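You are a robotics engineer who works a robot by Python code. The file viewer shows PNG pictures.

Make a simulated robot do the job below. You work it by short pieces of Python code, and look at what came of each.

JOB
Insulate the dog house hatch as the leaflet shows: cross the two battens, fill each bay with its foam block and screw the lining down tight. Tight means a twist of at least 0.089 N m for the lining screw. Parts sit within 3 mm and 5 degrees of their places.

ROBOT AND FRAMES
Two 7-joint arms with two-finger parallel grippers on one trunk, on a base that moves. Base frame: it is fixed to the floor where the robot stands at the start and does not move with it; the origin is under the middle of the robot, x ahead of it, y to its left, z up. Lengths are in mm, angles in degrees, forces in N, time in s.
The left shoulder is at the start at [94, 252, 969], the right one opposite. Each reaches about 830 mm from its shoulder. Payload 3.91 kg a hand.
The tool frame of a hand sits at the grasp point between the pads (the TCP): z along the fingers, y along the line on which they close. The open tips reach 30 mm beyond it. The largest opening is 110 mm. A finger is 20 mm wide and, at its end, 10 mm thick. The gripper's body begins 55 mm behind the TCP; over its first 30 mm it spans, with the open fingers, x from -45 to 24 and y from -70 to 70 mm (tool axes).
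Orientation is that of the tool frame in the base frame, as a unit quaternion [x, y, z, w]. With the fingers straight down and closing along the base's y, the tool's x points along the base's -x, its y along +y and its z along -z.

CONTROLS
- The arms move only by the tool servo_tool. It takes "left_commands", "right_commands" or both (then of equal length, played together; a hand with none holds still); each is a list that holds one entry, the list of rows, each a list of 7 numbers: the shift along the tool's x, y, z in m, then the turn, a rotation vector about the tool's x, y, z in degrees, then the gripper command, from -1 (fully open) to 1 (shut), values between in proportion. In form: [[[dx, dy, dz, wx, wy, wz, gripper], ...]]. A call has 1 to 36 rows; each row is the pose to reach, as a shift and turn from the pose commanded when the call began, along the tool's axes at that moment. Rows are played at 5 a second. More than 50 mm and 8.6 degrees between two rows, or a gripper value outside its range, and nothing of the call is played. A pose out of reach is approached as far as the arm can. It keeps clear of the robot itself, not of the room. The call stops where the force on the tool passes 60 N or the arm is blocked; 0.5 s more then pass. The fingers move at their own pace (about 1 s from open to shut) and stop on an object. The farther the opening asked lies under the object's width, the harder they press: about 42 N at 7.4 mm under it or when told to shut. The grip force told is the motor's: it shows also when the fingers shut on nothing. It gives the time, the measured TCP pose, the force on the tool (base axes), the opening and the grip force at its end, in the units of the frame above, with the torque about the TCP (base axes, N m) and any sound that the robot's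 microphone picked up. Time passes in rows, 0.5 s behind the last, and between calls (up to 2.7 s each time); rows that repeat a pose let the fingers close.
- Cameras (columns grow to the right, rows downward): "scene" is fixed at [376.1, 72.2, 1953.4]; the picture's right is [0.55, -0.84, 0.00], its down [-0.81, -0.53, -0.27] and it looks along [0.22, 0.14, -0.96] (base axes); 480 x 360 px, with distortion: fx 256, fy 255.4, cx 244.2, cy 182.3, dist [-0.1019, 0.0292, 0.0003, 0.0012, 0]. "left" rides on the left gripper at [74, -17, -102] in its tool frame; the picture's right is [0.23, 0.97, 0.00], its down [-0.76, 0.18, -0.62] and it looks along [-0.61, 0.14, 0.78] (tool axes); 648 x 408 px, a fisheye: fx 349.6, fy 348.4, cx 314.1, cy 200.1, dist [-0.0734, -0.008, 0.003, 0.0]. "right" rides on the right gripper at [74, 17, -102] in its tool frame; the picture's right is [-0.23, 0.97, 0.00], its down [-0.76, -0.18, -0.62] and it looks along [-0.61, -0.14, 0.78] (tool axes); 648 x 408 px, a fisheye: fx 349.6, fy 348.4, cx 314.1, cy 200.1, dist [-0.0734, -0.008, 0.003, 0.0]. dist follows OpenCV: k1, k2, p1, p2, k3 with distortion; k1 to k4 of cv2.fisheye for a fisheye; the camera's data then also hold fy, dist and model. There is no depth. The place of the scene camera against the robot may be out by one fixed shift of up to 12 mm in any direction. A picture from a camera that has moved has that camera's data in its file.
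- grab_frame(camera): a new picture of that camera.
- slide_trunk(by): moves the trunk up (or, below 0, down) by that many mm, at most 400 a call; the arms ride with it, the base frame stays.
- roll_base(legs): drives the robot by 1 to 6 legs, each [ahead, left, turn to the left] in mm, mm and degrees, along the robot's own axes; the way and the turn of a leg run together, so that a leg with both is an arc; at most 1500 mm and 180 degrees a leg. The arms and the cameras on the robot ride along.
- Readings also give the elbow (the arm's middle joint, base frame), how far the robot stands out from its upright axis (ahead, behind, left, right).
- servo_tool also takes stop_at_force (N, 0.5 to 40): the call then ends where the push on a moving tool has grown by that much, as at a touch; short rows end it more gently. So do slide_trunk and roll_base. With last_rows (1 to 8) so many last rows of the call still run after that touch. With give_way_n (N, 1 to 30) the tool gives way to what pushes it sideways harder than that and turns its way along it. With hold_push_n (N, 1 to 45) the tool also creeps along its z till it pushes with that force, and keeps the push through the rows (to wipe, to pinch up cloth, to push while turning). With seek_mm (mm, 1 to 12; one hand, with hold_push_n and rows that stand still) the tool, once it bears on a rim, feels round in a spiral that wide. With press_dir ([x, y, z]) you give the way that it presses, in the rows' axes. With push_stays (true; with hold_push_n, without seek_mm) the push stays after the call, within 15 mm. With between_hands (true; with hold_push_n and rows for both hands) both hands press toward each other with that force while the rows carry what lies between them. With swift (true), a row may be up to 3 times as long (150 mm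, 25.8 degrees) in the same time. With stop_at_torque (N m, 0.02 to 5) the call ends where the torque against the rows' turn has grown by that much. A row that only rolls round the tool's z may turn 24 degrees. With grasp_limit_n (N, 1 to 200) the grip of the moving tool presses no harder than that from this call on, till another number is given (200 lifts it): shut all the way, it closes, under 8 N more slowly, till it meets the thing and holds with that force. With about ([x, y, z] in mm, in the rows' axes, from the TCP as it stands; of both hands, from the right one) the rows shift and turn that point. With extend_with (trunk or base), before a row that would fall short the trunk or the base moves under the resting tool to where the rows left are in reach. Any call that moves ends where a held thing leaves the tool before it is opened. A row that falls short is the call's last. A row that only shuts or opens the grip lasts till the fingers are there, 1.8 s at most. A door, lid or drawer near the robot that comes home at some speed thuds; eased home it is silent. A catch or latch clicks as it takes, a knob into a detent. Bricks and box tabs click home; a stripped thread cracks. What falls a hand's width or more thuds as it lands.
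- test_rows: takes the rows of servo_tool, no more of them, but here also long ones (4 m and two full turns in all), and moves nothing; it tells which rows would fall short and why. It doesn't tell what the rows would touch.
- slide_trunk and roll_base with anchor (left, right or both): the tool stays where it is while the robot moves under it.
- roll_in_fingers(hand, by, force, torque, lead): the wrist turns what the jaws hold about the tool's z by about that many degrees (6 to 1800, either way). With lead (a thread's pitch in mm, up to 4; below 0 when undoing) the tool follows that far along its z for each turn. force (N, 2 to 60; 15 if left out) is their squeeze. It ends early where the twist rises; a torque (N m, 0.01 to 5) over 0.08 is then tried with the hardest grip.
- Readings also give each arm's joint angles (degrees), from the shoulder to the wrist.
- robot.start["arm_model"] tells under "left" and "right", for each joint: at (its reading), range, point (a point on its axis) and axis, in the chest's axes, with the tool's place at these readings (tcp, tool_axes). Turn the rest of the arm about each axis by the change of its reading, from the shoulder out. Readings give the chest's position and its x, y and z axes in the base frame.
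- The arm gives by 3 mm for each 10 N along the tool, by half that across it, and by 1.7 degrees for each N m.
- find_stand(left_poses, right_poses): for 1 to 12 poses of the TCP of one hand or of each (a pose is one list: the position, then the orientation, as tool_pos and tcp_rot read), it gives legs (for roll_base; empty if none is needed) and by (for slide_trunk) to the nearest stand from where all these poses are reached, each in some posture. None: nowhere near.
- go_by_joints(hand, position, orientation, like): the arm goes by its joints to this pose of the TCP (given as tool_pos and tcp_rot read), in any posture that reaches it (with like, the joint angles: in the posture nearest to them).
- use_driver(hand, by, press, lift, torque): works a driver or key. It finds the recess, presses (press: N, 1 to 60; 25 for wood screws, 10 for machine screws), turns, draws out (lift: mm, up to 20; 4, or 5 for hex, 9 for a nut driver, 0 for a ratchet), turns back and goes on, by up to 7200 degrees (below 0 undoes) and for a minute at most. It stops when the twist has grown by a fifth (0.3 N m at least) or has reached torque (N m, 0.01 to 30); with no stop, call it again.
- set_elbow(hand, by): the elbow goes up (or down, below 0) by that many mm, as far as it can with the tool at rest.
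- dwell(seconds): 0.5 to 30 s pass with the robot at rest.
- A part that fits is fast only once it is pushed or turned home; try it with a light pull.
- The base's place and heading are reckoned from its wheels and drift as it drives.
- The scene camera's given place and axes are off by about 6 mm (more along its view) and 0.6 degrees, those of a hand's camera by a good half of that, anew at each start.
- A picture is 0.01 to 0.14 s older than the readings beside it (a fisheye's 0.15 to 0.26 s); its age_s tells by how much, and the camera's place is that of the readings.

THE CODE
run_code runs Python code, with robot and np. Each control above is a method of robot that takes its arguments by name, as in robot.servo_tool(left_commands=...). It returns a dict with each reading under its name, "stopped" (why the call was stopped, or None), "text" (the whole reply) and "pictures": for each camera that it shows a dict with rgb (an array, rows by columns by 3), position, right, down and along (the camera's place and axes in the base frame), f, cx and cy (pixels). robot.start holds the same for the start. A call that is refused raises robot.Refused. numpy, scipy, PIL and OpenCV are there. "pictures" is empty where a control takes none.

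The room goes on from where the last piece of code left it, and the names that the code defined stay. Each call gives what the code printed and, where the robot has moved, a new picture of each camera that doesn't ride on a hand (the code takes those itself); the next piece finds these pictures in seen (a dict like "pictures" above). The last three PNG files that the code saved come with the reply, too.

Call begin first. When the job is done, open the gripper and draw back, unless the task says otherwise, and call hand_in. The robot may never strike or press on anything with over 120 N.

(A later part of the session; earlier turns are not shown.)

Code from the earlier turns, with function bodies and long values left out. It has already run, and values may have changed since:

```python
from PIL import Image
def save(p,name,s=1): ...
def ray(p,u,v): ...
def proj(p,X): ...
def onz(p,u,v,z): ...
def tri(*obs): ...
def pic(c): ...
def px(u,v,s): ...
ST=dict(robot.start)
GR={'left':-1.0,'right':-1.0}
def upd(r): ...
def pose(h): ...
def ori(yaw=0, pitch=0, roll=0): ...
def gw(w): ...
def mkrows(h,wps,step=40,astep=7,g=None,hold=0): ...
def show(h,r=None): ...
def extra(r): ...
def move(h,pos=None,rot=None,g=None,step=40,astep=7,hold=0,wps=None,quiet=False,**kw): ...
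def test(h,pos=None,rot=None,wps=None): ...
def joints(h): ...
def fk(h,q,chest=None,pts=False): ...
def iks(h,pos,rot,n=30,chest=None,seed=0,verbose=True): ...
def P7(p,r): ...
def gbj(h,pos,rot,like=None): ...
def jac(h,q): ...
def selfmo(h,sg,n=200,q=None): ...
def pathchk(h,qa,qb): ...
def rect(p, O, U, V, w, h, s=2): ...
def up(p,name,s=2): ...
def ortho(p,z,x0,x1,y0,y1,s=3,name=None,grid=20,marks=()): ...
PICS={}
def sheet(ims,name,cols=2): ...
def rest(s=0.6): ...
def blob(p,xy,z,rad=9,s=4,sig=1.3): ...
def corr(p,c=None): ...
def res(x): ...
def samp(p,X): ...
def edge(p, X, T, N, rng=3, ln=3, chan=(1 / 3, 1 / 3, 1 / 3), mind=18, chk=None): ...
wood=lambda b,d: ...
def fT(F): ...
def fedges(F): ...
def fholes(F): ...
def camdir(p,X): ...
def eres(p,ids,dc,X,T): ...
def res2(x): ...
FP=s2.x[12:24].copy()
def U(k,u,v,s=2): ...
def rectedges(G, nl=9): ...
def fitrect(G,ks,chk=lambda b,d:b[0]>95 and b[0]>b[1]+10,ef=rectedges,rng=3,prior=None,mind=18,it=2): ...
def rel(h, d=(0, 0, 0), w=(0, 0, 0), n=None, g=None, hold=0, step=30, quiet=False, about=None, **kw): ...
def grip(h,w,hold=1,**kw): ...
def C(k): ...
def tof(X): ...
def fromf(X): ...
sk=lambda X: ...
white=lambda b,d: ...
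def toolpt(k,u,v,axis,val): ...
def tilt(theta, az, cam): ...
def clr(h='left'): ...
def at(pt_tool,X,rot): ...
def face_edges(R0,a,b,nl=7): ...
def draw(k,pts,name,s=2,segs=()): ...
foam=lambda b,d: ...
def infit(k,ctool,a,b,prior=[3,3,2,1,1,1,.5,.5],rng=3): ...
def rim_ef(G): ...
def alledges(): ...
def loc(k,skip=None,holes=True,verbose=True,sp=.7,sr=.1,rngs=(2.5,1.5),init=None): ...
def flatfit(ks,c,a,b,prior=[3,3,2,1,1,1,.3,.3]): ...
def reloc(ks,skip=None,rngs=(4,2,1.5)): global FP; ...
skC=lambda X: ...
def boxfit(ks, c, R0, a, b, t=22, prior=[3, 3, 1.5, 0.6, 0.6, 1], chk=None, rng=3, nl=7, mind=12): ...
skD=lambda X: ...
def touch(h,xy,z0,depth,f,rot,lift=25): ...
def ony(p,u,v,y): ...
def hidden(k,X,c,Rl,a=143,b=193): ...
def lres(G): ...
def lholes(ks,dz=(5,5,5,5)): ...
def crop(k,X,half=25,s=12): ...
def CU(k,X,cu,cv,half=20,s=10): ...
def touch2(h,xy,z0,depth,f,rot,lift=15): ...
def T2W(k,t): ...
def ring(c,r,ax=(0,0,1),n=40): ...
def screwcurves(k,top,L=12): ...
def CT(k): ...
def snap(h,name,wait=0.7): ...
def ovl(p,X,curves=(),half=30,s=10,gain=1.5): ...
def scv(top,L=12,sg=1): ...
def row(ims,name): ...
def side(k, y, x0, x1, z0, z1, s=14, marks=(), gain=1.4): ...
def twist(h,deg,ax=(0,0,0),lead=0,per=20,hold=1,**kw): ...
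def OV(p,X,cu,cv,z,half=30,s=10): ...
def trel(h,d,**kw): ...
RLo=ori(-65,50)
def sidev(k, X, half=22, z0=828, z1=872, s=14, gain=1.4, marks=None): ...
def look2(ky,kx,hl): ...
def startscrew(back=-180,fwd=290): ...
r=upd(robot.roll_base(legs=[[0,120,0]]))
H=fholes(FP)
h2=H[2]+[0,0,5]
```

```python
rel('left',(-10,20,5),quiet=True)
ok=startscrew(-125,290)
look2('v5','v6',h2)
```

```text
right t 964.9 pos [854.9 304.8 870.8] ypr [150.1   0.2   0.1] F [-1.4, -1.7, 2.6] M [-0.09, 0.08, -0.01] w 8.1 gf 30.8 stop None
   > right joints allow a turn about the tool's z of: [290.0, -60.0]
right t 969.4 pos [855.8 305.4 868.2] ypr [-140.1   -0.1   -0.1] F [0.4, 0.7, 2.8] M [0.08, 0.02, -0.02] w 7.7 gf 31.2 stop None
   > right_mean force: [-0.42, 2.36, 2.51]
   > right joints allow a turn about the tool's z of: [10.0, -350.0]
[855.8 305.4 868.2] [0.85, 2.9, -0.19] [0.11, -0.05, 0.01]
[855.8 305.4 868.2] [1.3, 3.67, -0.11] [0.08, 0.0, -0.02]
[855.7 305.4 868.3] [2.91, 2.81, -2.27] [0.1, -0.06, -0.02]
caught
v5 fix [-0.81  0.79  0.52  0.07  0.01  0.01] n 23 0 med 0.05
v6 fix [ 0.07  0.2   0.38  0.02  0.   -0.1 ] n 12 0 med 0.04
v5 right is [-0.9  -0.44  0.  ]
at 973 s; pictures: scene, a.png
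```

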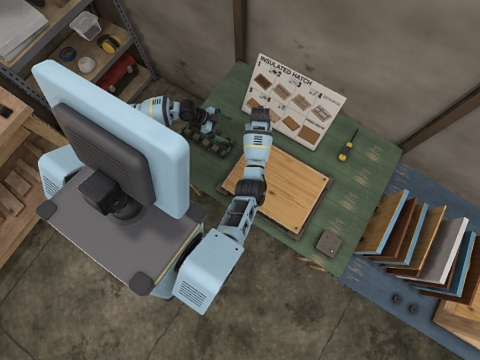

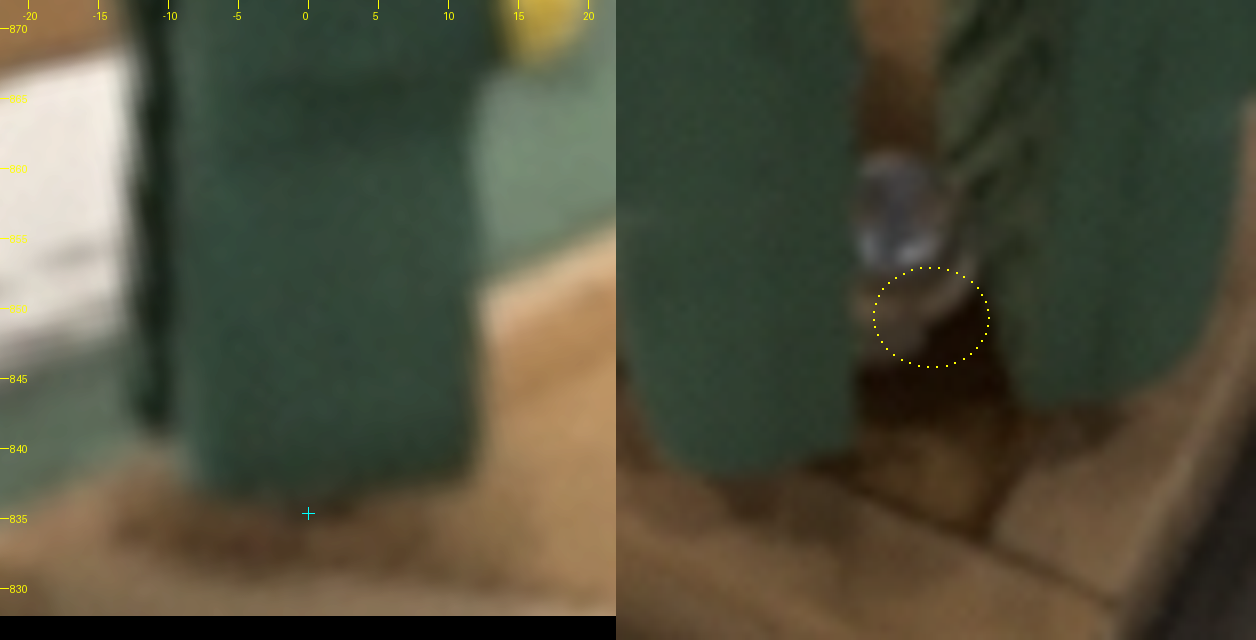

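```python
grip('right',24,quiet=True,grasp_limit_n=200)
rel('right',(0,0,45),n=3,quiet=True)
move('left',[720,560,1000],ori(-65,10),quiet=True)
move('right',[760,150,950],ori(-30,0),quiet=True)
move('right',[588,-235,930],ori(0,0),quiet=True);joints('right')
move('right',[588,-235,876],ori(0,0),step=20,hold=1);joints('right')
p=snap('right','v0')
zt=p['tp'][2]-837.0
row([ovl(CT('v0'),[0,0,zt+2],scv([0,0,zt],8.7))],'b.png');print(zt)
```

```text
right [42.1, 96.5, -54.0, 94.9, 94.3, -64.0, -0.8] elbow [310.6, -205.9, 1254.9] chest [283.1, 382.2, 1237.4] trunk [-486.0, 28.0] base [276.7, 381.7, -0.2]
right t 984.6 pos [ 587.9 -236.9  876.7] ypr [ 0.  -0.   0.1] F [-0.2, 0.3, -0.1] M [0.03, 0.01, 0.05] w 23.6 gf 0.1 stop None
   > right joints allow a turn about the tool's z of: [170.0, -170.0]
right [39.4, 90.7, -55.9, 90.2, 90.8, -59.6, -0.7] elbow [320.8, -203.2, 1223.2] chest [281.3, 381.1, 1237.9] trunk [-486.0, 28.0] base [276.7, 381.7, -0.2]
39.65157893520541
at 985 s; pictures: scene, b.png
```

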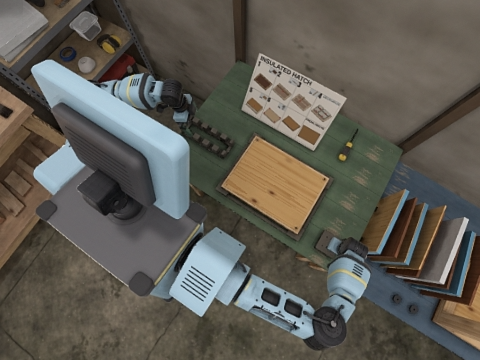

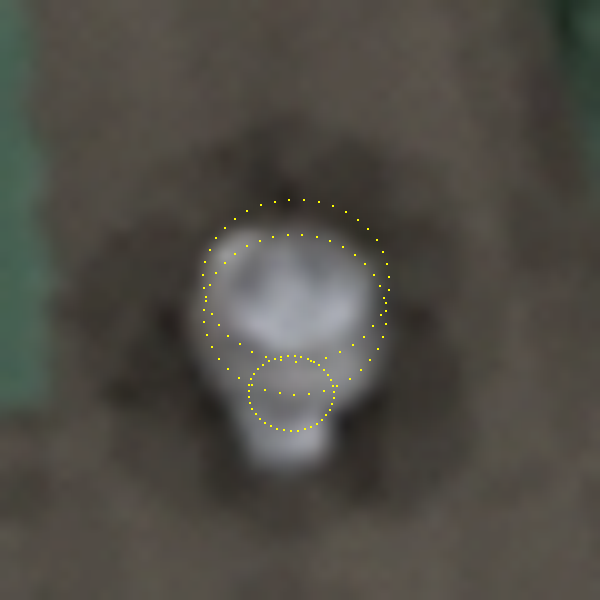

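```python
t=OV(CT('v0'),[0,0,zt+2],288,322,zt+2.5);print(t)
trel('right',[t[0]+.8,t[1],zt-25.4],n=4,hold=1)
snap('right','v1');row([ovl(CT('v1'),[0,0,28],scv([0,0,25.4],8.7))],'b.png')
rel('right',g=1,hold=3,grasp_limit_n=25)
rel('right',(0,0,8),n=4,quiet=True); rel('right',(0,0,50),n=3)
h0=H[0]+[0,0,5]
test('right',wps=[([h0[0],h0[1],915],ori(0,0)),([h0[0],h0[1],866],ori(0,0))])
test('right',wps=[([h0[0],h0[1],915],ori(60,0)),([h0[0],h0[1],866],ori(60,0))])
```

```text
[ 1.24  0.67 42.15]
right t 986.4 pos [ 586.4 -234.2  862.4] ypr [ 0.  -0.   0.1] F [-0.4, 0.5, 0.0] M [0.0, -0.01, 0.0] w 23.6 gf 0.0 stop None
right t 988.7 pos [ 587.2 -235.3  862.9] ypr [-0.1 -0.1 -0.1] F [0.3, 0.1, 0.3] M [0.0, 0.0, -0.04] w 8.2 gf 28.9 stop None
   > left_mean force: [-0.13, 0.22, -0.2]
   > right_mean force: [0.04, -0.09, 0.07]
right t 990.8 pos [ 586.1 -234.9  920.9] ypr [-0.1 -0.2 -0.1] F [-1.1, -0.1, 0.8] M [0.01, -0.03, 0.01] w 8.2 gf 28.8 stop None
every row is in reach
every row is in reach
at 991 s; pictures: scene, b.png
```

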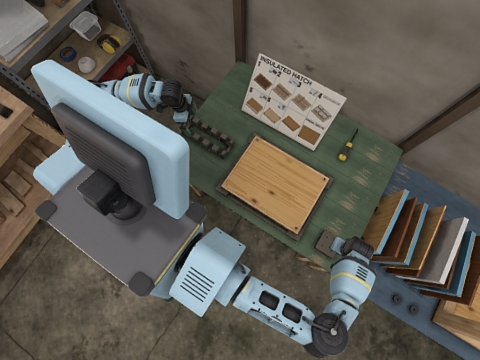

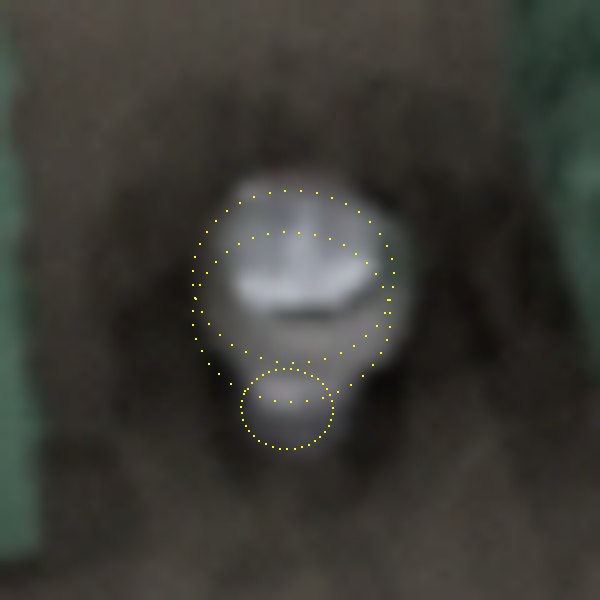

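```python
move('right',[620,100,925],ori(0,0),quiet=True)
move('right',[h0[0],h0[1],915],ori(0,0),step=30,quiet=True)
move('right',[h0[0],h0[1],883],ori(0,0),step=10,hold=1);joints('right')
test('left',wps=[([630,480,960],ori(-90,35)),([607,440,892],ori(-90,50))])
move('left',wps=[([630,480,960],ori(-90,35)),([607,440,892],ori(-90,50))],step=25,quiet=True);joints('left')
look2('v3','v4',h0);up(PICS['v3'],'b.png')
```

```text
right t 996.4 pos [592.4 307.5 883.1] ypr [ 0.2 -0.3  0.1] F [0.7, -0.6, 0.0] M [-0.01, 0.0, 0.01] w 8.2 gf 29.2 stop None
   > right joints allow a turn about the tool's z of: [100.0, -270.0]
right [65.7, 27.3, -79.8, 119.0, 56.7, -98.2, 85.7] elbow [546.3, 4.8, 1042.9] chest [283.9, 382.6, 1238.2] trunk [-486.0, 28.0] base [276.7, 381.7, -0.2]
every row is in reach
left [58.3, 48.0, -78.2, 119.3, 76.4, -38.8, -31.9] elbow [480.5, 860.0, 1061.7] chest [283.4, 382.2, 1236.3] trunk [-486.0, 28.0] base [276.7, 381.7, -0.2]
v3 fix [-0.93 -0.06 -0.11 -0.    0.12  0.1 ] n 19 0 med 0.08
v4 fix [-0.49 -0.88  0.22  0.1   0.03 -0.02] n 14 0 med 0.11
v3 right is [-1.   -0.02  0.  ]
at 1000 s; pictures: scene, a.png, b.png
```

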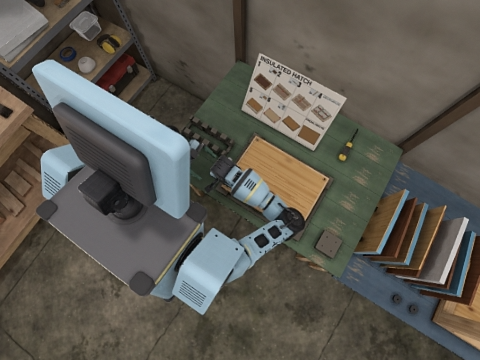

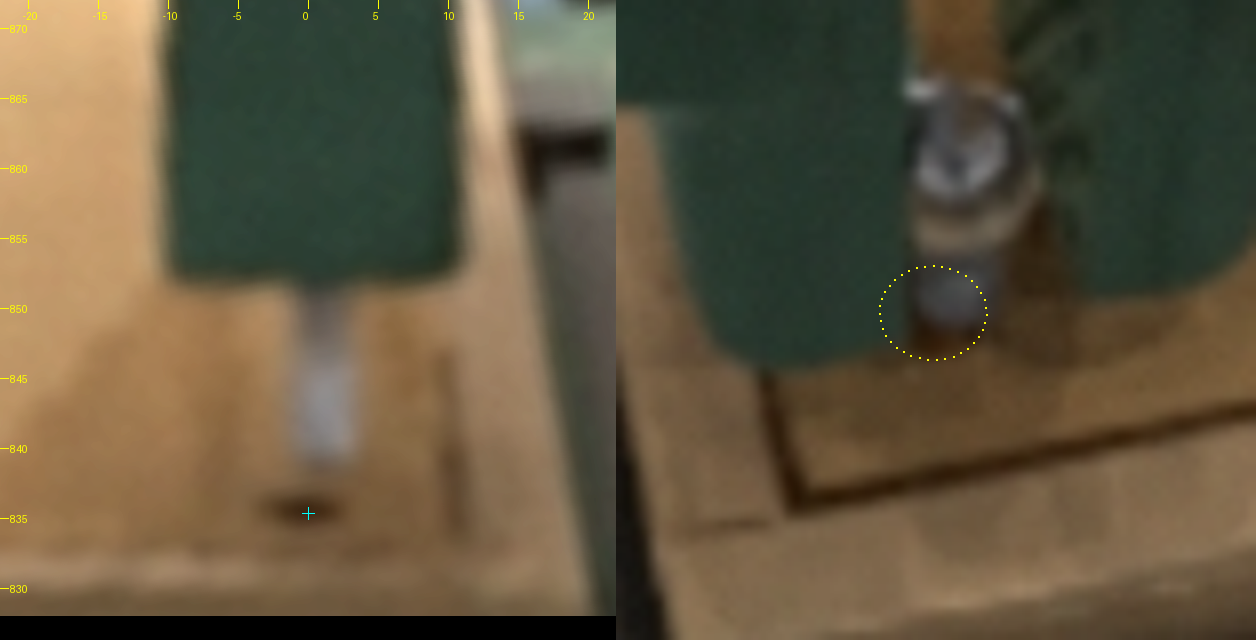

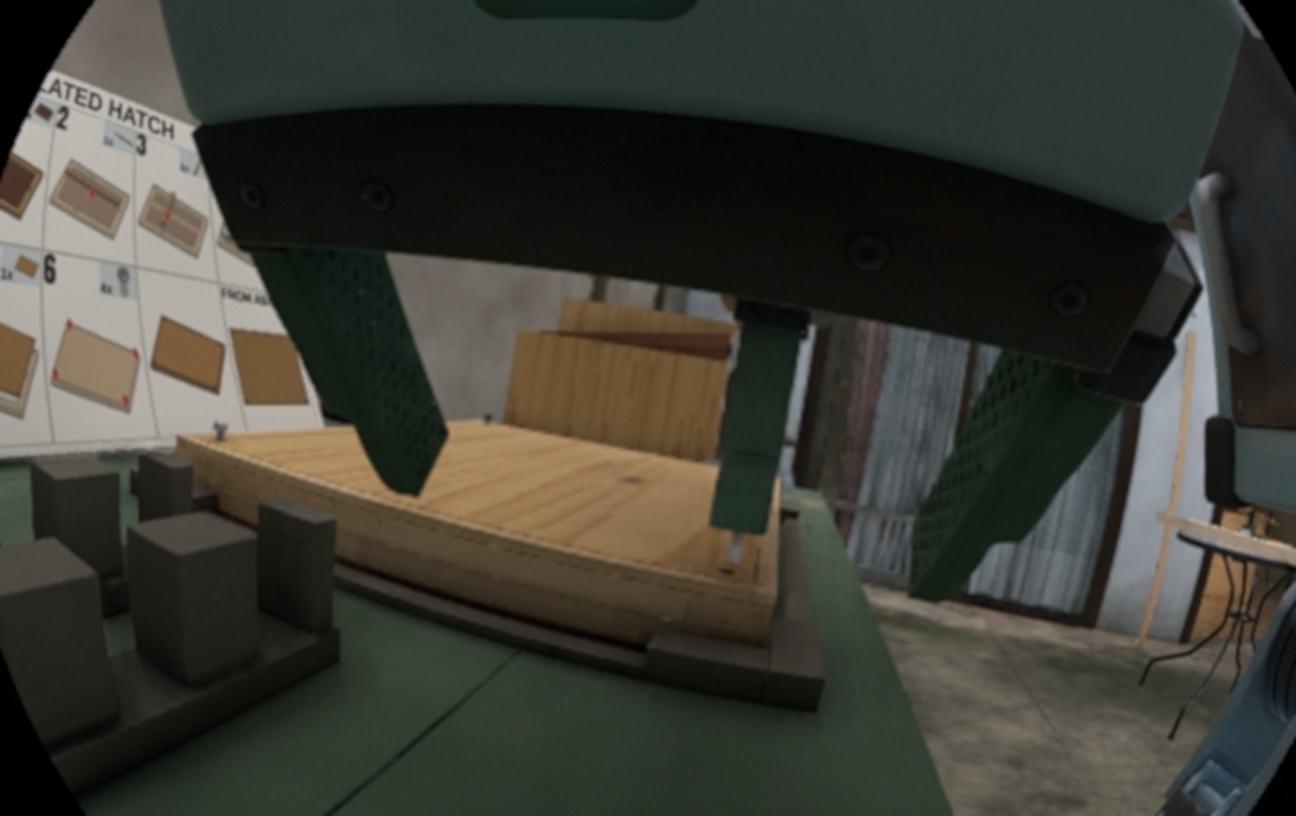

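```python
rel('right',(1.3,1.0,-1.5),n=3,hold=1,quiet=True)
look2('v3','v4',h0);Image.open('a.png').save('b.png')
rel('right',(0,0,-13),n=19,stop_at_force=2.5);rest(.5);print(ST['right_mean force'])
look2('v5','v6',h0)
```

```text
v3 fix [-0.46  0.03  0.08  0.02  0.04  0.07] n 20 0 med 0.08
v4 fix [-0.51 -0.74  0.23  0.1   0.02 -0.01] n 14 0 med 0.09
v3 right is [-1.   -0.02  0.  ]
right t 1004.7 pos [592.9 307.5 872.2] ypr [ 0.2 -0.3  0.1] F [-1.1, -1.0, -0.3] M [-0.01, -0.02, 0.01] w 8.2 gf 29.6 stop stopped in row 15 (right hand): the force on the tool changed by as much as was asked; the commanded pose now lies on the row's line, as far along as the tool got
   > stopped in row 15 (right hand): the force on the tool changed by as much as was asked; the commanded pose now lies on the row's line, as far along as the tool got
[-1.08, -0.39, 0.01]
v5 fix [-0.54  0.06  0.12  0.02  0.06  0.08] n 20 0 med 0.09
v6 fix [ 0.1  -0.41  0.25  0.07  0.1  -0.07] n 10 0 med 0.1
v5 right is [-1.   -0.02  0.  ]
at 1006 s; pictures: scene, b.png, a.png
```

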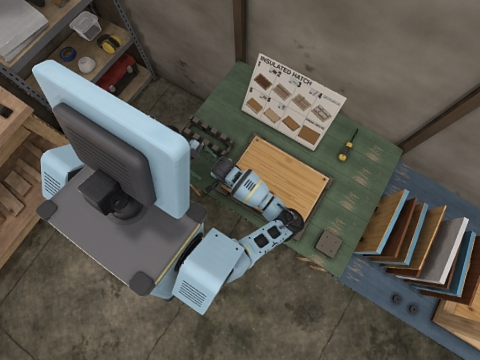

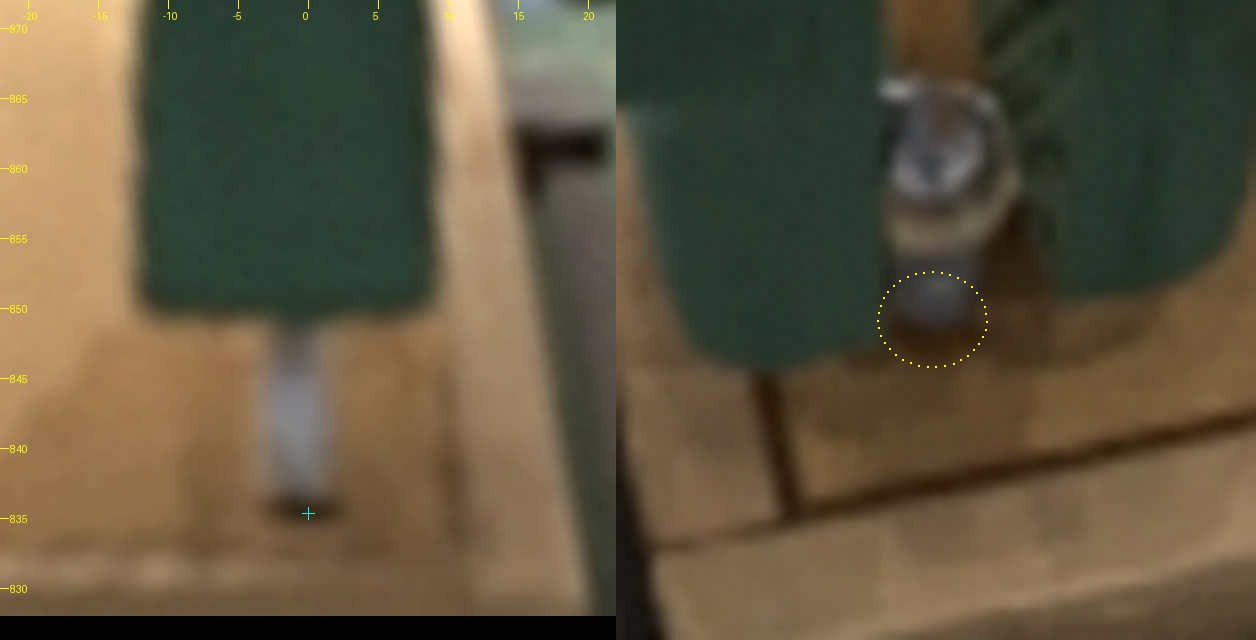

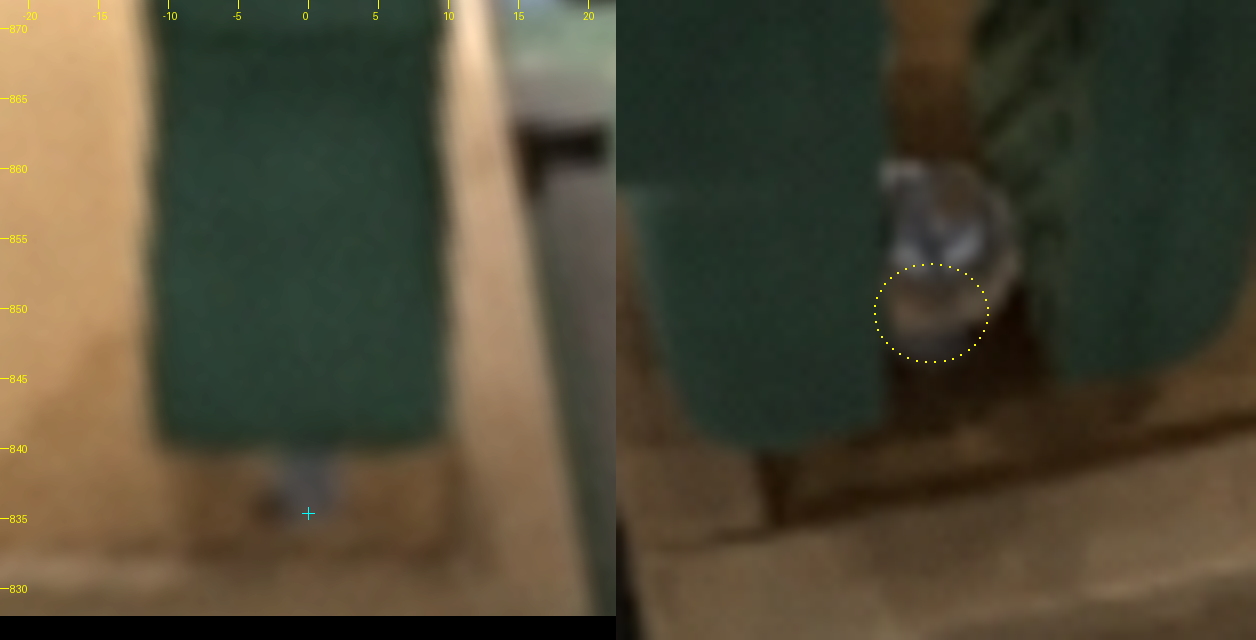

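```python
rel('right',(-.5,-.2,0),n=1,quiet=True)
ok=startscrew(-200,290)
look2('v5','v6',h0)
```

```text
right t 1009.0 pos [593.5 308.8 869.8] ypr [-159.7    0.4   -0.3] F [0.6, -0.1, 3.2] M [0.05, -0.01, -0.05] w 8.1 gf 28.6 stop None
   > right joints allow a turn about the tool's z of: [300.0, -70.0]
right t 1013.6 pos [592.9 308.1 867.7] ypr [-90.2   0.   -0.3] F [-0.6, 0.8, 3.6] M [0.03, 0.01, -0.02] w 8.1 gf 28.9 stop None
   > right_mean force: [-0.27, -0.16, 2.1]
   > right joints allow a turn about the tool's z of: [10.0, -360.0]
[592.9 308.1 867.7] [0.07, 0.44, 0.27] [-0.01, -0.03, -0.04]
[592.9 308.1 867.7] [-0.01, 0.65, -3.37] [-0.01, 0.03, 0.0]
caught
v5 fix [-0.26 -0.08 -0.06  0.   -0.04  0.06] n 9 0 med 0.07
v6 fix [-0.19 -1.27 -0.03  0.03 -0.02 -0.01] n 12 0 med 0.07
v5 right is [-1.   -0.02  0.  ]
at 1017 s; pictures: scene, a.png
```

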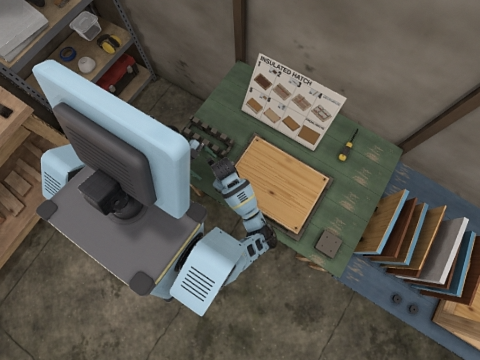

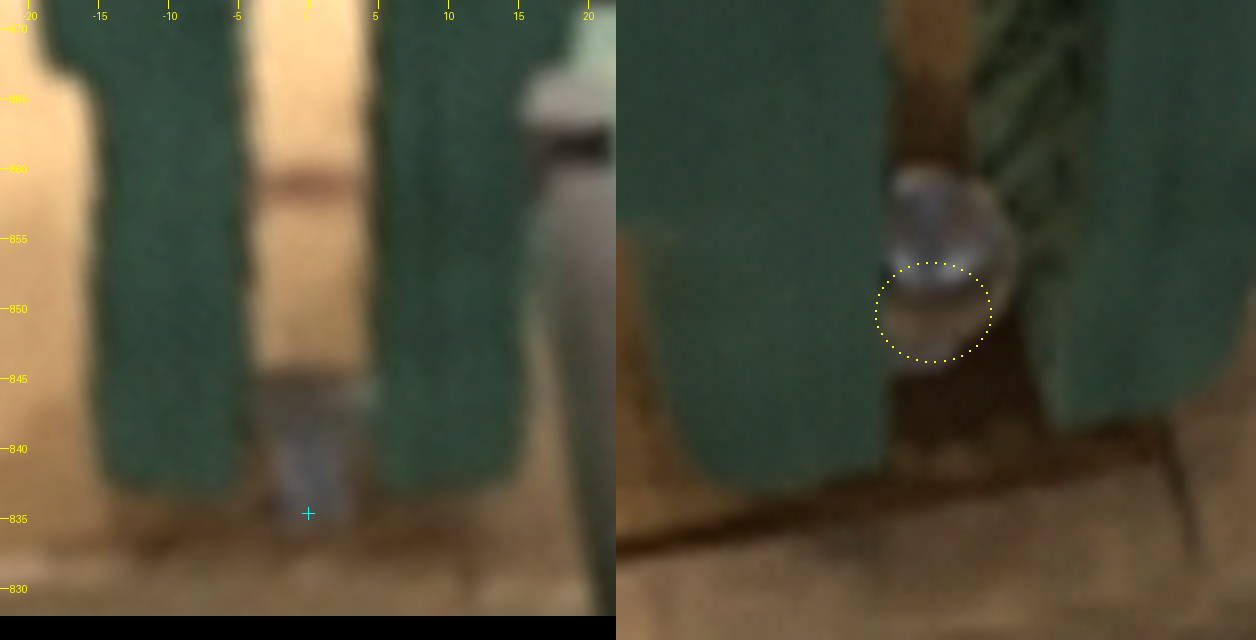

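```python
def Mz(h,n=6):
    v=[];F=[]
    for i in range(n): rest(.5);v.append(ST[h+'_moment']);F.append(ST[h+'_mean force'])
    return np.round(np.mean(v,0),3),np.round(np.mean(F,0),2)
def tw(h,deg,dz=0,per=20,hold=0,g=None,**kw):
    if g is not None: GR[h]=g
    n=int(np.ceil(abs(deg)/per))
    rows=[[0,0,dz*i/n/1000,0,0,deg*i/n,GR[h]] for i in range(1,n+1)];rows+=[rows[-1]]*hold
    r0=pose(h)[1]
    r=upd(robot.servo_tool(**{h+'_commands':[rows]},**kw))
    a=(r0.inv()*pose(h)[1]).as_rotvec(degrees=True)[2];a=(a-deg+330)%360+deg-330 if deg>0 else a
    odd=[l for l in r['text'].split('\n') if not any(l.startswith(k+':') for k in robot.start.keys()) and 'mean force' not in l and 'joints allow' not in l]
    return a,r['stopped'],odd
def setheight(h,up_):
    rel(h,(0,0,-7),n=14,stop_at_force=1.8,quiet=True);z=pose(h)[0][2];st=bool(ST['stopped'])
    rel(h,(0,0,up_),n=1,hold=1,quiet=True);print('lining touch',z,st,'now',pose(h)[0][2])
def stroke(h,deg=280,force=15,lead=1.5,tq=.06,per=15,back=None):
    back=deg if back is None else back
    rel(h,g=gw(19),hold=1,quiet=True,grasp_limit_n=200)
    a,s,odd=tw(h,-back,dz=-lead*back/360,per=23,hold=1)
    if odd: print(odd)
    rel(h,g=1,hold=2,quiet=True,grasp_limit_n=force);w=ST[h+'_width'];F0=ST.get(h+'_mean force')
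    a,s,odd=tw(h,deg,dz=lead*deg/360,per=per,hold=1,stop_at_torque=tq)
    print('w',w,ST[h+'_width'],'F0',F0,'turned',round(a),'pos',pose(h)[0],'F',ST[h+'_wrist_force'],'M',ST[h+'_moment'],odd)
    return s
grip('right',19,quiet=True,grasp_limit_n=200)
setheight('right',1.2)
for i in range(2):
    if stroke('right'): break
look2('v5','v6',h0)
```

```text
lining touch 864.6 True now 866.3
w 8.0 8.0 F0 [-0.27, 0.39, -0.08] turned 280 pos [593.9 308.3 866.9] F [-0.2, 0.5, 0.3] M [-0.02, 0.01, 0.0] []
w 8.0 8.0 F0 [0.01, -0.33, -0.16] turned 280 pos [594.3 308.  865.9] F [-0.6, 0.3, 0.5] M [0.04, 0.03, 0.01] []
v5 fix [-0.28 -0.07 -0.06  0.   -0.05  0.07] n 9 0 med 0.09
v6 fix [-0.11 -1.39 -0.25  0.04  0.01 -0.02] n 12 0 med 0.06
v5 right is [-1.   -0.02  0.  ]
at 1040 s; pictures: scene, a.png
```

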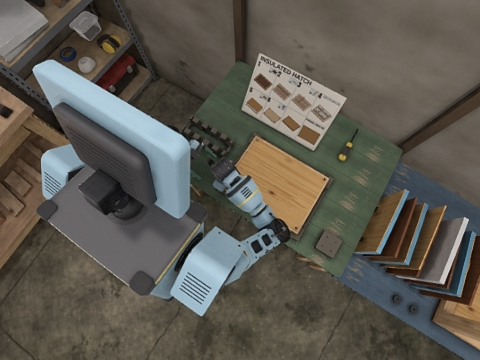

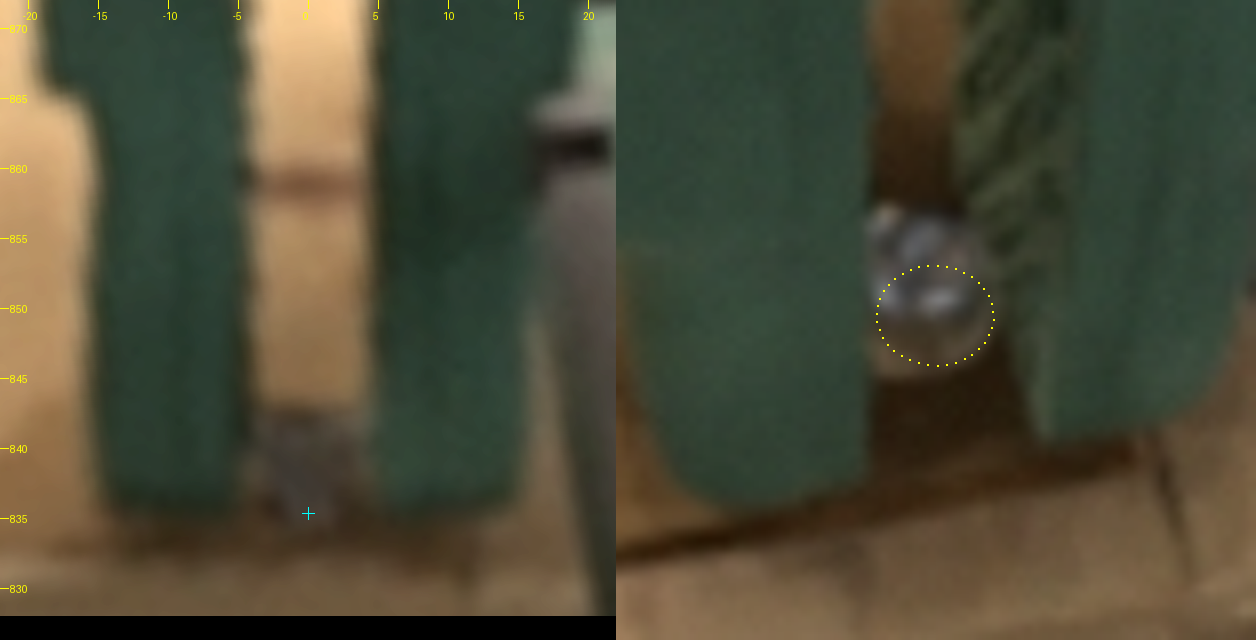

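```python
for i in range(3):
    if stroke('right',lead=1.6,per=10): break
print(Mz('right'))
look2('v5','v6',h0)
```

```text
w 7.9 7.9 F0 [0.18, -0.03, 0.11] turned 280 pos [592.1 307.9 866.7] F [-0.8, 0.1, 0.3] M [0.03, 0.02, 0.01] []
w 7.5 7.5 F0 [0.04, -0.58, 0.25] turned 280 pos [591.8 309.  866.7] F [0.0, 0.0, -0.2] M [0.05, 0.02, -0.03] []
w 7.7 8.0 F0 [0.23, -0.3, 0.06] turned 281 pos [592.2 308.5 866.5] F [0.1, -0.4, 3.1] M [0.01, -0.01, 0.04] []
(array([-0.03, -0.01, -0.  ]), array([ 0.  , -0.22,  2.68]))
v5 fix [-0.13  0.03  0.11  0.02 -0.04  0.07] n 10 0 med 0.04
v6 fix [-0.07 -1.3  -0.41  0.04  0.02 -0.02] n 12 0 med 0.05
v5 right is [-1.   -0.02  0.  ]
at 1080 s; pictures: scene, a.png
```

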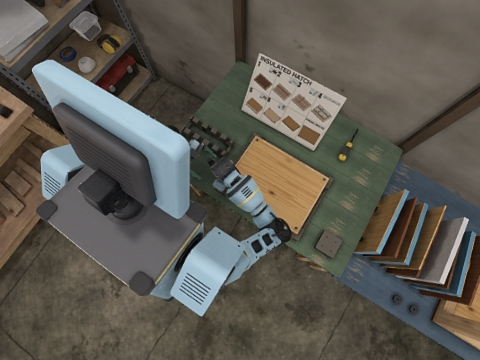

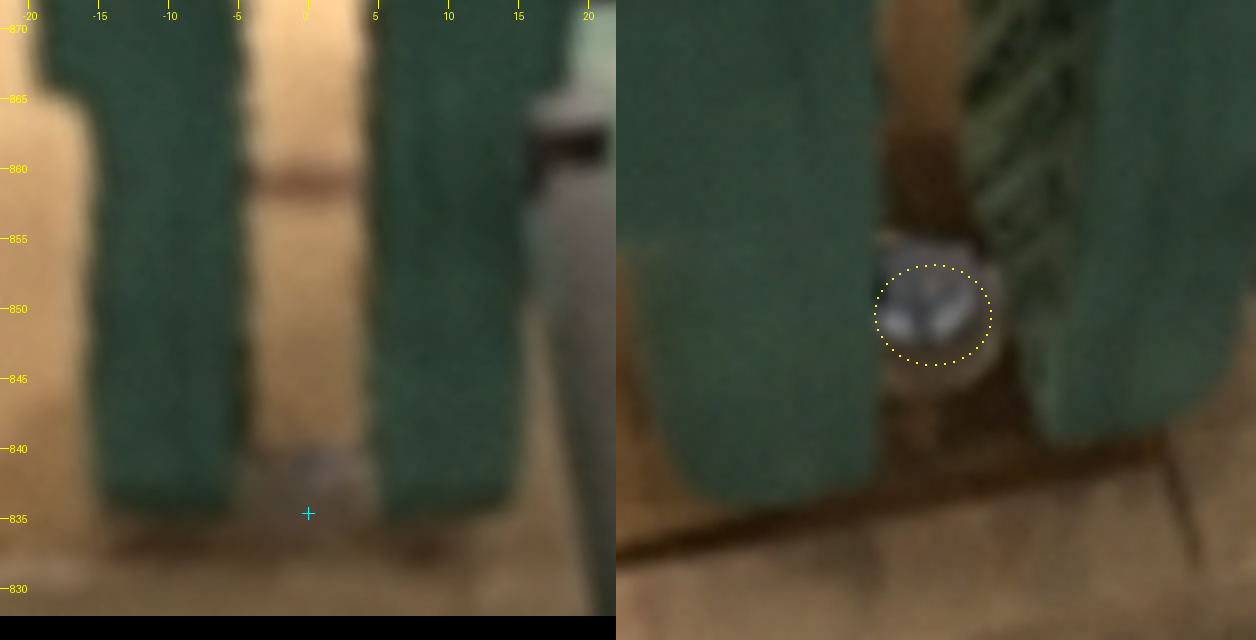

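```python
print([k for k in robot.start.keys()])
rel('right',g=gw(19),hold=1,quiet=True,grasp_limit_n=200)
print(tw('right',-90,dz=0,hold=1))
rel('right',g=1,hold=3);print(Mz('right',4))
for i in range(6):
    a,s,odd=tw('right',5,per=2.5,stop_at_torque=.13);m=ST['right_moment'][2]
    print(round(a,1),s,odd,m,ST['right_width'],Mz('right',3))
    if s: break
```

```text
['stopped', 'text', 't', 'left_tool_pos', 'left_tcp_rot', 'left_wrist_force', 'left_moment', 'left_width', 'left_finger_force', 'left_joint angles', 'left_elbow', 'right_tool_pos', 'right_tcp_rot', 'right_wrist_force', 'right_moment', 'right_width', 'right_finger_force', 'right_joint angles', 'right_elbow', 'trunk travel left (down, up)', 'robot x, y, heading', 'stands out', 'chest position', 'chest axes', 'pictures', 'arm_model']
(np.float64(-90.067617584066), None, [])
right t 1082.9 pos [592.5 308.4 866.4] ypr [ 0.2 -0.3  0.2] F [0.6, -0.6, -0.2] M [0.02, -0.04, -0.02] w 7.4 gf 42.0 stop None
   > left_mean force: [0.12, 0.06, 0.1]
   > right_mean force: [-0.21, -0.16, 0.11]
(array([-0.01,  0.  ,  0.03]), array([0.01, 0.02, 0.16]))
4.8 None [] 0.05 7.5 (array([-0.01,  0.  ,  0.  ]), array([-0.18, -0.17,  0.05]))
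5.1 None [] 0.07 7.5 (array([-0.02,  0.  ,  0.05]), array([0.02, 0.3 , 0.14]))
5.1 None [] 0.07 7.5 (array([ 0.03, -0.  ,  0.  ]), array([ 0.05, -0.22,  0.02]))
4.6 None [] 0.1 7.4 (array([ 0.03, -0.01,  0.03]), array([0.14, 0.21, 0.07]))
4.6 None [] 0.07 7.3 (array([0.02, 0.01, 0.01]), array([ 0.1 ,  0.02, -0.06]))
4.9 None [] 0.05 7.3 (array([0.02, 0.  , 0.03]), array([-0.36,  0.15, -0.13]))
at 1098 s; pictures: scene
```

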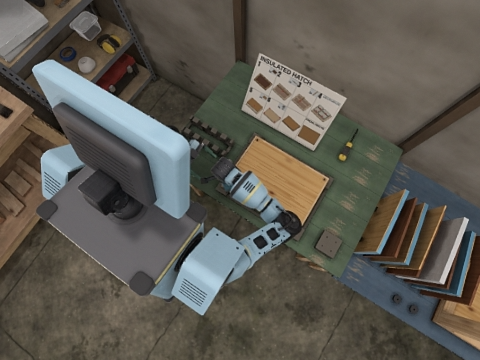

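```python
snap('right','x0',0)
a,s,odd=tw('right',50,per=3,stop_at_torque=.13);print(round(a,1),s,odd,ST['right_moment'],ST['right_wrist_force'],ST['right_width']);print(ST['text'][-400:])
snap('right','x1')
row([ovl(CT(k),[0,0,28],[],20,14,2) for k in ('x0','x1')],'a.png')
```

```text
49.9 None [] [0.03, -0.04, 0.03] [-0.7, 0.1, -0.2] 6.9
[53.6, 24.6, -69.0, 117.6, 47.5, -105.0, 157.7]
right_elbow: [510.6, 13.2, 995.9]
right joints allow a turn about the tool's z of: [20.0, -360.0]
trunk travel left (down, up): [-485.0, 29.0]
robot x, y, heading: [276.7, 381.7, -0.2]
stands out: [400.0, 280.0, 549.0, 434.0]
chest position: [283.8, 382.5, 1235.9]
chest axes: [[0.9694, -0.0041, -0.2454], [0.0043, 1.0, 0.0], [0.2454, -0.0011, 0.9694]]
at 1104 s; pictures: scene, a.png
```

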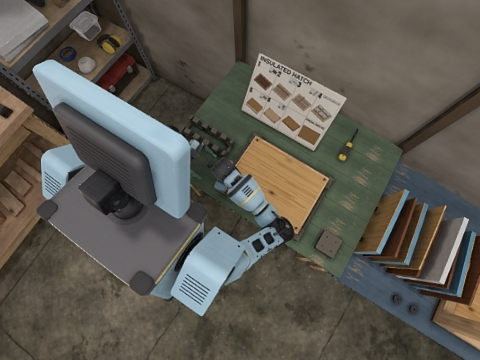

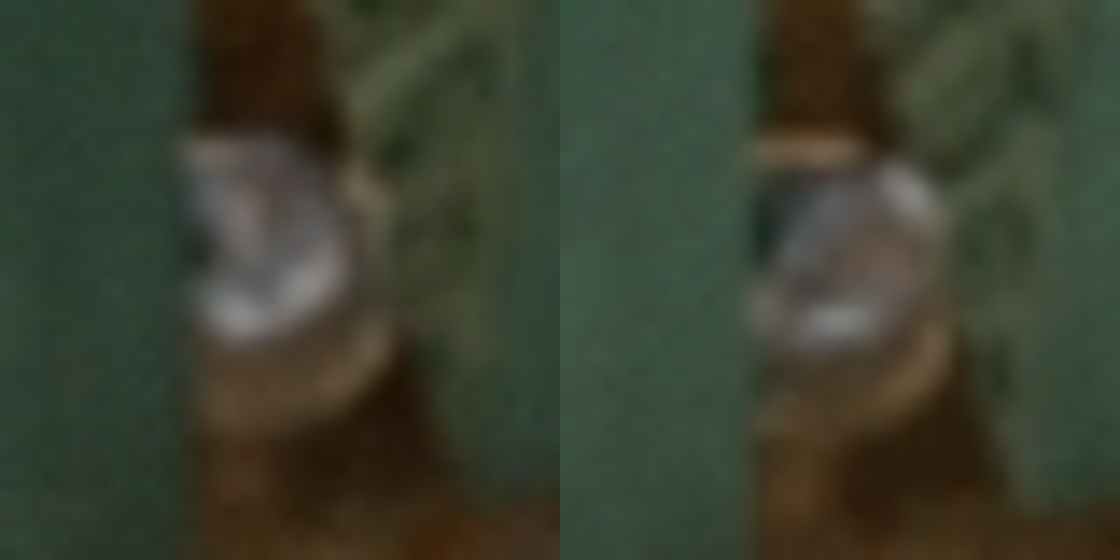

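```python
grip('right',24,quiet=True,grasp_limit_n=200)
rel('right',(0,0,30),n=2,quiet=True)
move('left',[720,560,980],ori(-65,20),quiet=True)
move('right',[h2[0],h2[1],900],ori(-110,0),quiet=True)
move('right',[h2[0],h2[1],884],ori(-110,0),step=8,hold=1)
p=snap('right','v0');zt=p['tp'][2]-845.5
row([ovl(CT('v0'),[0,0,zt+2],scv([0,0,zt],6))],'b.png');print(zt)
for pit in (0,20,30):
    q=ori(0,pit).as_quat()
    print(pit,robot.find_stand(right_poses=[[1090,-80,833]+[float(x) for x in q]])['text'])
```

```text
right t 1110.0 pos [855.2 306.  884.7] ypr [-110.1    0.1   -0.1] F [-0.5, -1.2, -0.1] M [-0.02, -0.02, -0.02] w 23.8 gf 0.1 stop None
   > right joints allow a turn about the tool's z of: [40.0, -320.0]
38.88094810537473
0 legs: [[150.0, -150.0, 0.0], [0.0, 0.0, 15.0]]
by: -100.0
20 legs: [[150.0, -75.0, 0.0], [0.0, 0.0, 15.0]]
by: -100.0
30 legs: [[150.0, -75.0, 0.0]]
by: -200.0
at 1111 s; pictures: scene, b.png
```

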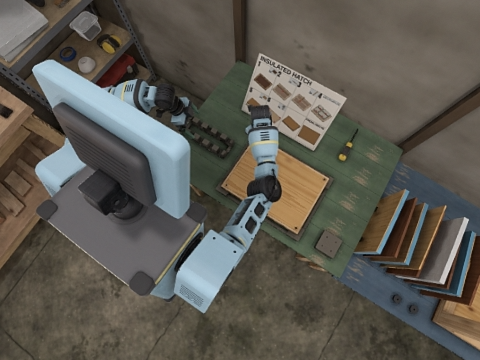

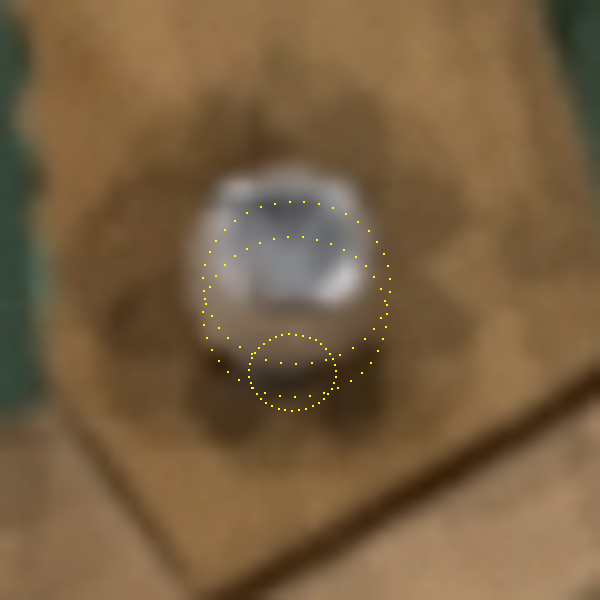

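```python
t=OV(CT('v0'),[0,0,zt+2],285,268,zt+2.5);print(t)
trel('right',[t[0]+.8,t[1],14],n=3,hold=1,g=gw(19))
setheight('right',2.0)
for i in range(3):
    if stroke('right',deg=270,lead=1.7,per=15): break
grip('right',24,quiet=True,grasp_limit_n=200)
rel('right',(0,0,20),n=2,quiet=True)
move('left',[800,450,902],RLo,step=25,quiet=True)
look2('v5','v6',h2)
```

```text
[-1.72  0.11 41.38]
right t 1111.7 pos [855.3 307.4 867.5] ypr [-110.     0.1   -0.1] F [-0.2, 0.6, 0.4] M [0.03, 0.01, -0.02] w 18.8 gf 0.0 stop None
lining touch 864.2 True now 866.9
w 7.8 7.7 F0 [-0.17, 0.07, 0.2] turned 270 pos [855.2 305.8 867.3] F [-1.0, 2.8, 0.5] M [0.02, 0.01, 0.02] []
w 8.1 7.6 F0 [0.02, 0.11, -0.12] turned 270 pos [853.5 306.1 865.6] F [-4.3, 0.0, 0.9] M [-0.03, 0.08, -0.04] []
w 7.7 7.8 F0 [-0.16, 0.05, -0.05] turned 270 pos [854.7 307.2 866.2] F [-1.4, 1.9, -0.2] M [0.03, 0.01, 0.0] []
v5 fix [-0.81  0.47  0.12 -0.04  0.04 -0.03] n 23 0 med 0.11
v6 fix [-0.8  -1.26 -0.36  0.02  0.   -0.19] n 11 0 med 0.1
v5 right is [-0.9  -0.44  0.  ]
at 1147 s; pictures: scene, a.png
```

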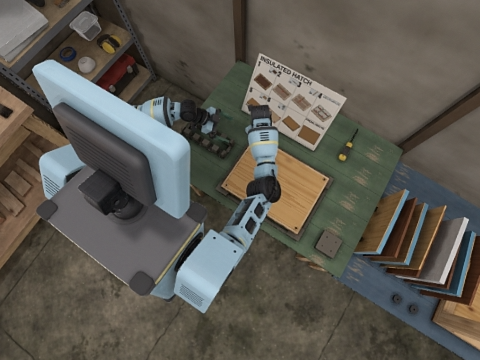

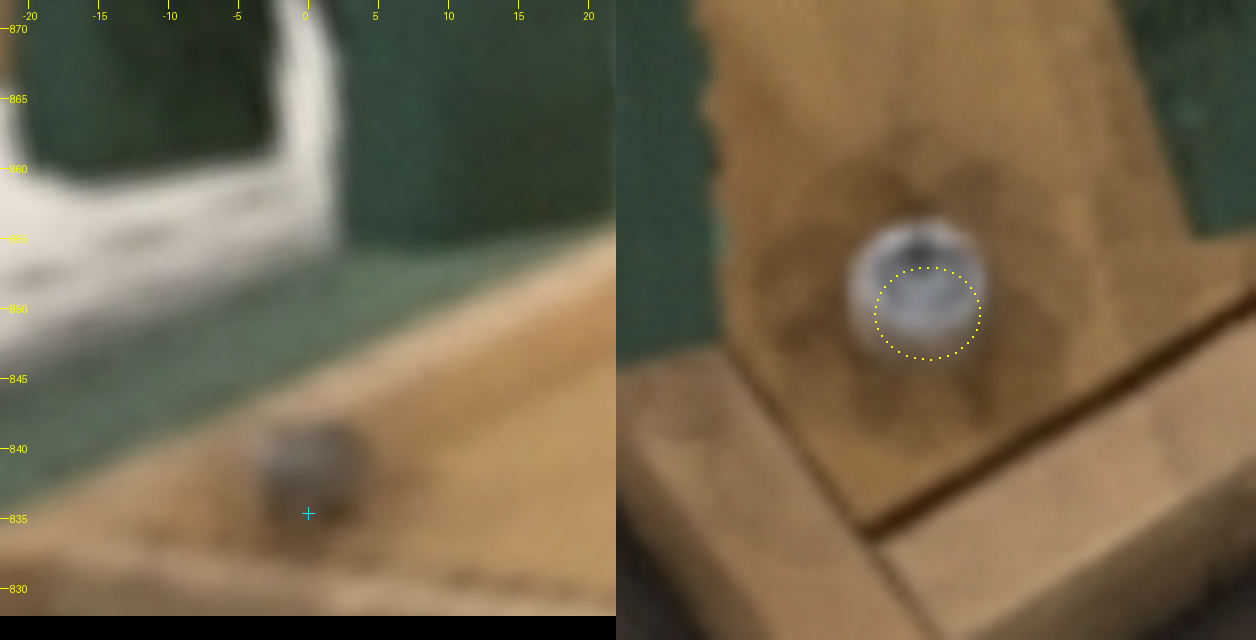

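```python
move('right',[760,200,960],ori(-30,0),quiet=True)
move('right',[680,130,1000],ori(0,0),g=-1,quiet=True)
test('left',wps=[([700,600,980],ori(-90,45)),([560,760,950],ori(-100,55))])
move('left',[700,600,980],ori(-90,45),quiet=True);joints('left')
move('left',[600,720,950],ori(-120,55),quiet=True);joints('left')
snap('left','y0');up(PICS['y0'],'a.png')
```

```text
every row is in reach
left [64.0, 62.3, -60.1, 108.0, 108.9, -61.4, -59.0] elbow [451.9, 916.4, 1128.4] chest [282.3, 380.9, 1237.4] trunk [-485.0, 30.0] base [276.7, 381.7, -0.2]
left [54.2, 73.0, -58.9, 97.6, 128.9, -86.9, -106.1] elbow [396.6, 941.6, 1148.8] chest [282.4, 380.6, 1237.4] trunk [-485.0, 30.0] base [276.7, 381.7, -0.2]
at 1156 s; pictures: scene, a.png
```

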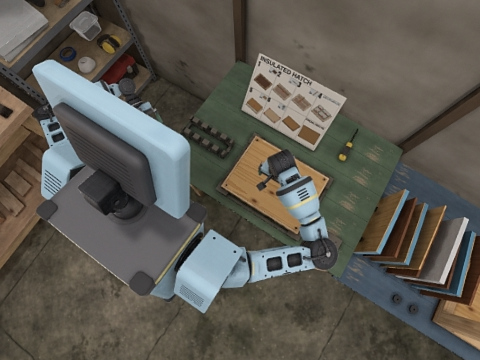

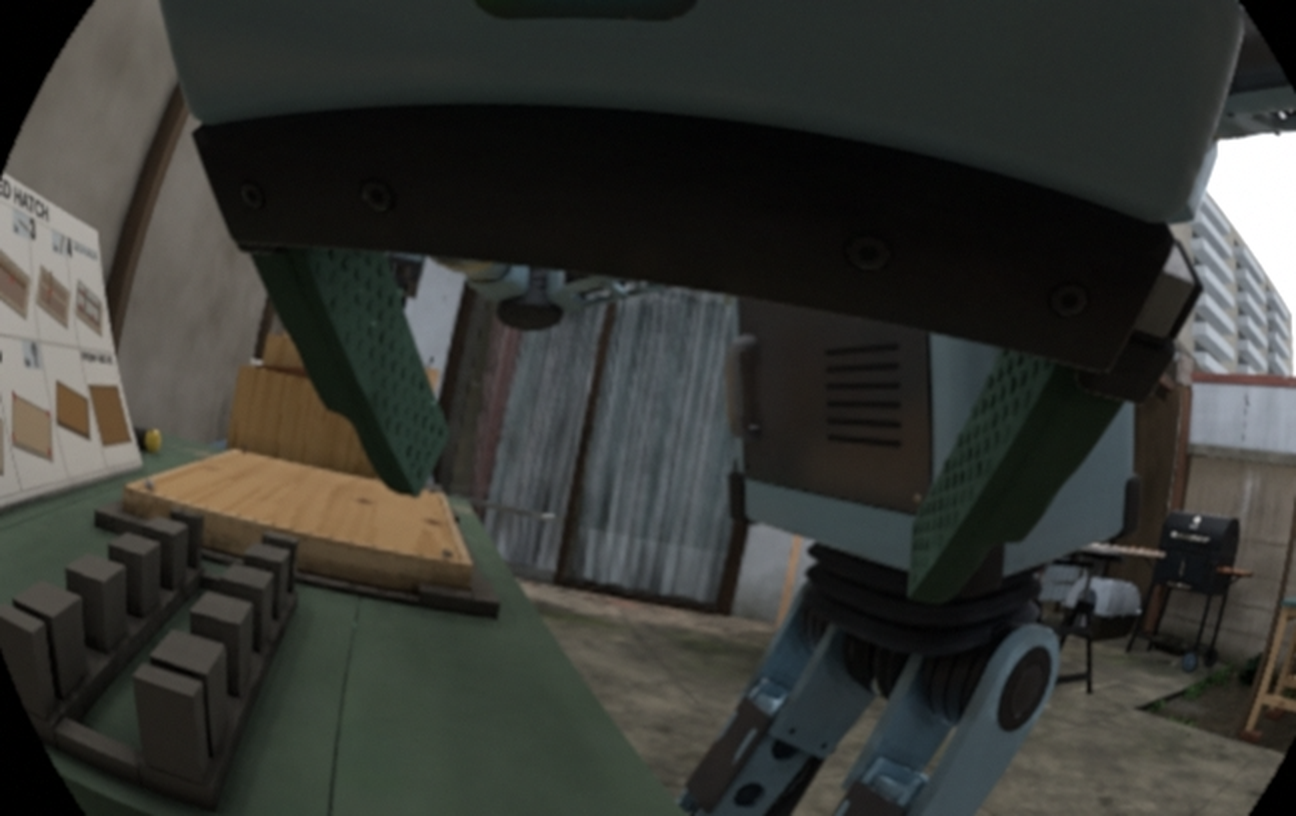

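```python
for nm,(u,v),ys in [('far lower corner',(730,518),(200,230,260)),('far handle',(728,345),(230,260,290)),('near lower corner',(918,590),(500,530,560)),('far knee',(683,805),(230,260,290)),('near hip',(1025,690),(500,520,540))]:
    print(nm,[np.round(ony(*U('y0',u,v),y)) for y in ys])
print(onz(*U('y0',600,700),800),onz(*U('y0',500,560),800))
move('left',[700,620,1000],ori(-70,20),quiet=True)
move('left',[680,650,1000],ori(0,0),quiet=True)
```

```text
far lower corner [array([302., 200., 891.]), array([319., 230., 894.]), array([335., 260., 897.])]
far handle [array([ 356.,  230., 1061.]), array([ 371.,  260., 1055.]), array([ 385.,  290., 1050.])]
near lower corner [array([308., 500., 886.]), array([338., 530., 891.]), array([368., 560., 897.])]
far knee [array([297., 230., 557.]), array([314., 260., 576.]), array([332., 290., 596.])]
near hip [array([135., 500., 797.]), array([165., 520., 806.]), array([195., 540., 815.])]
[514.29 486.53 800.  ] [517.33 122.91 800.  ]
at 1162 s; pictures: scene
```

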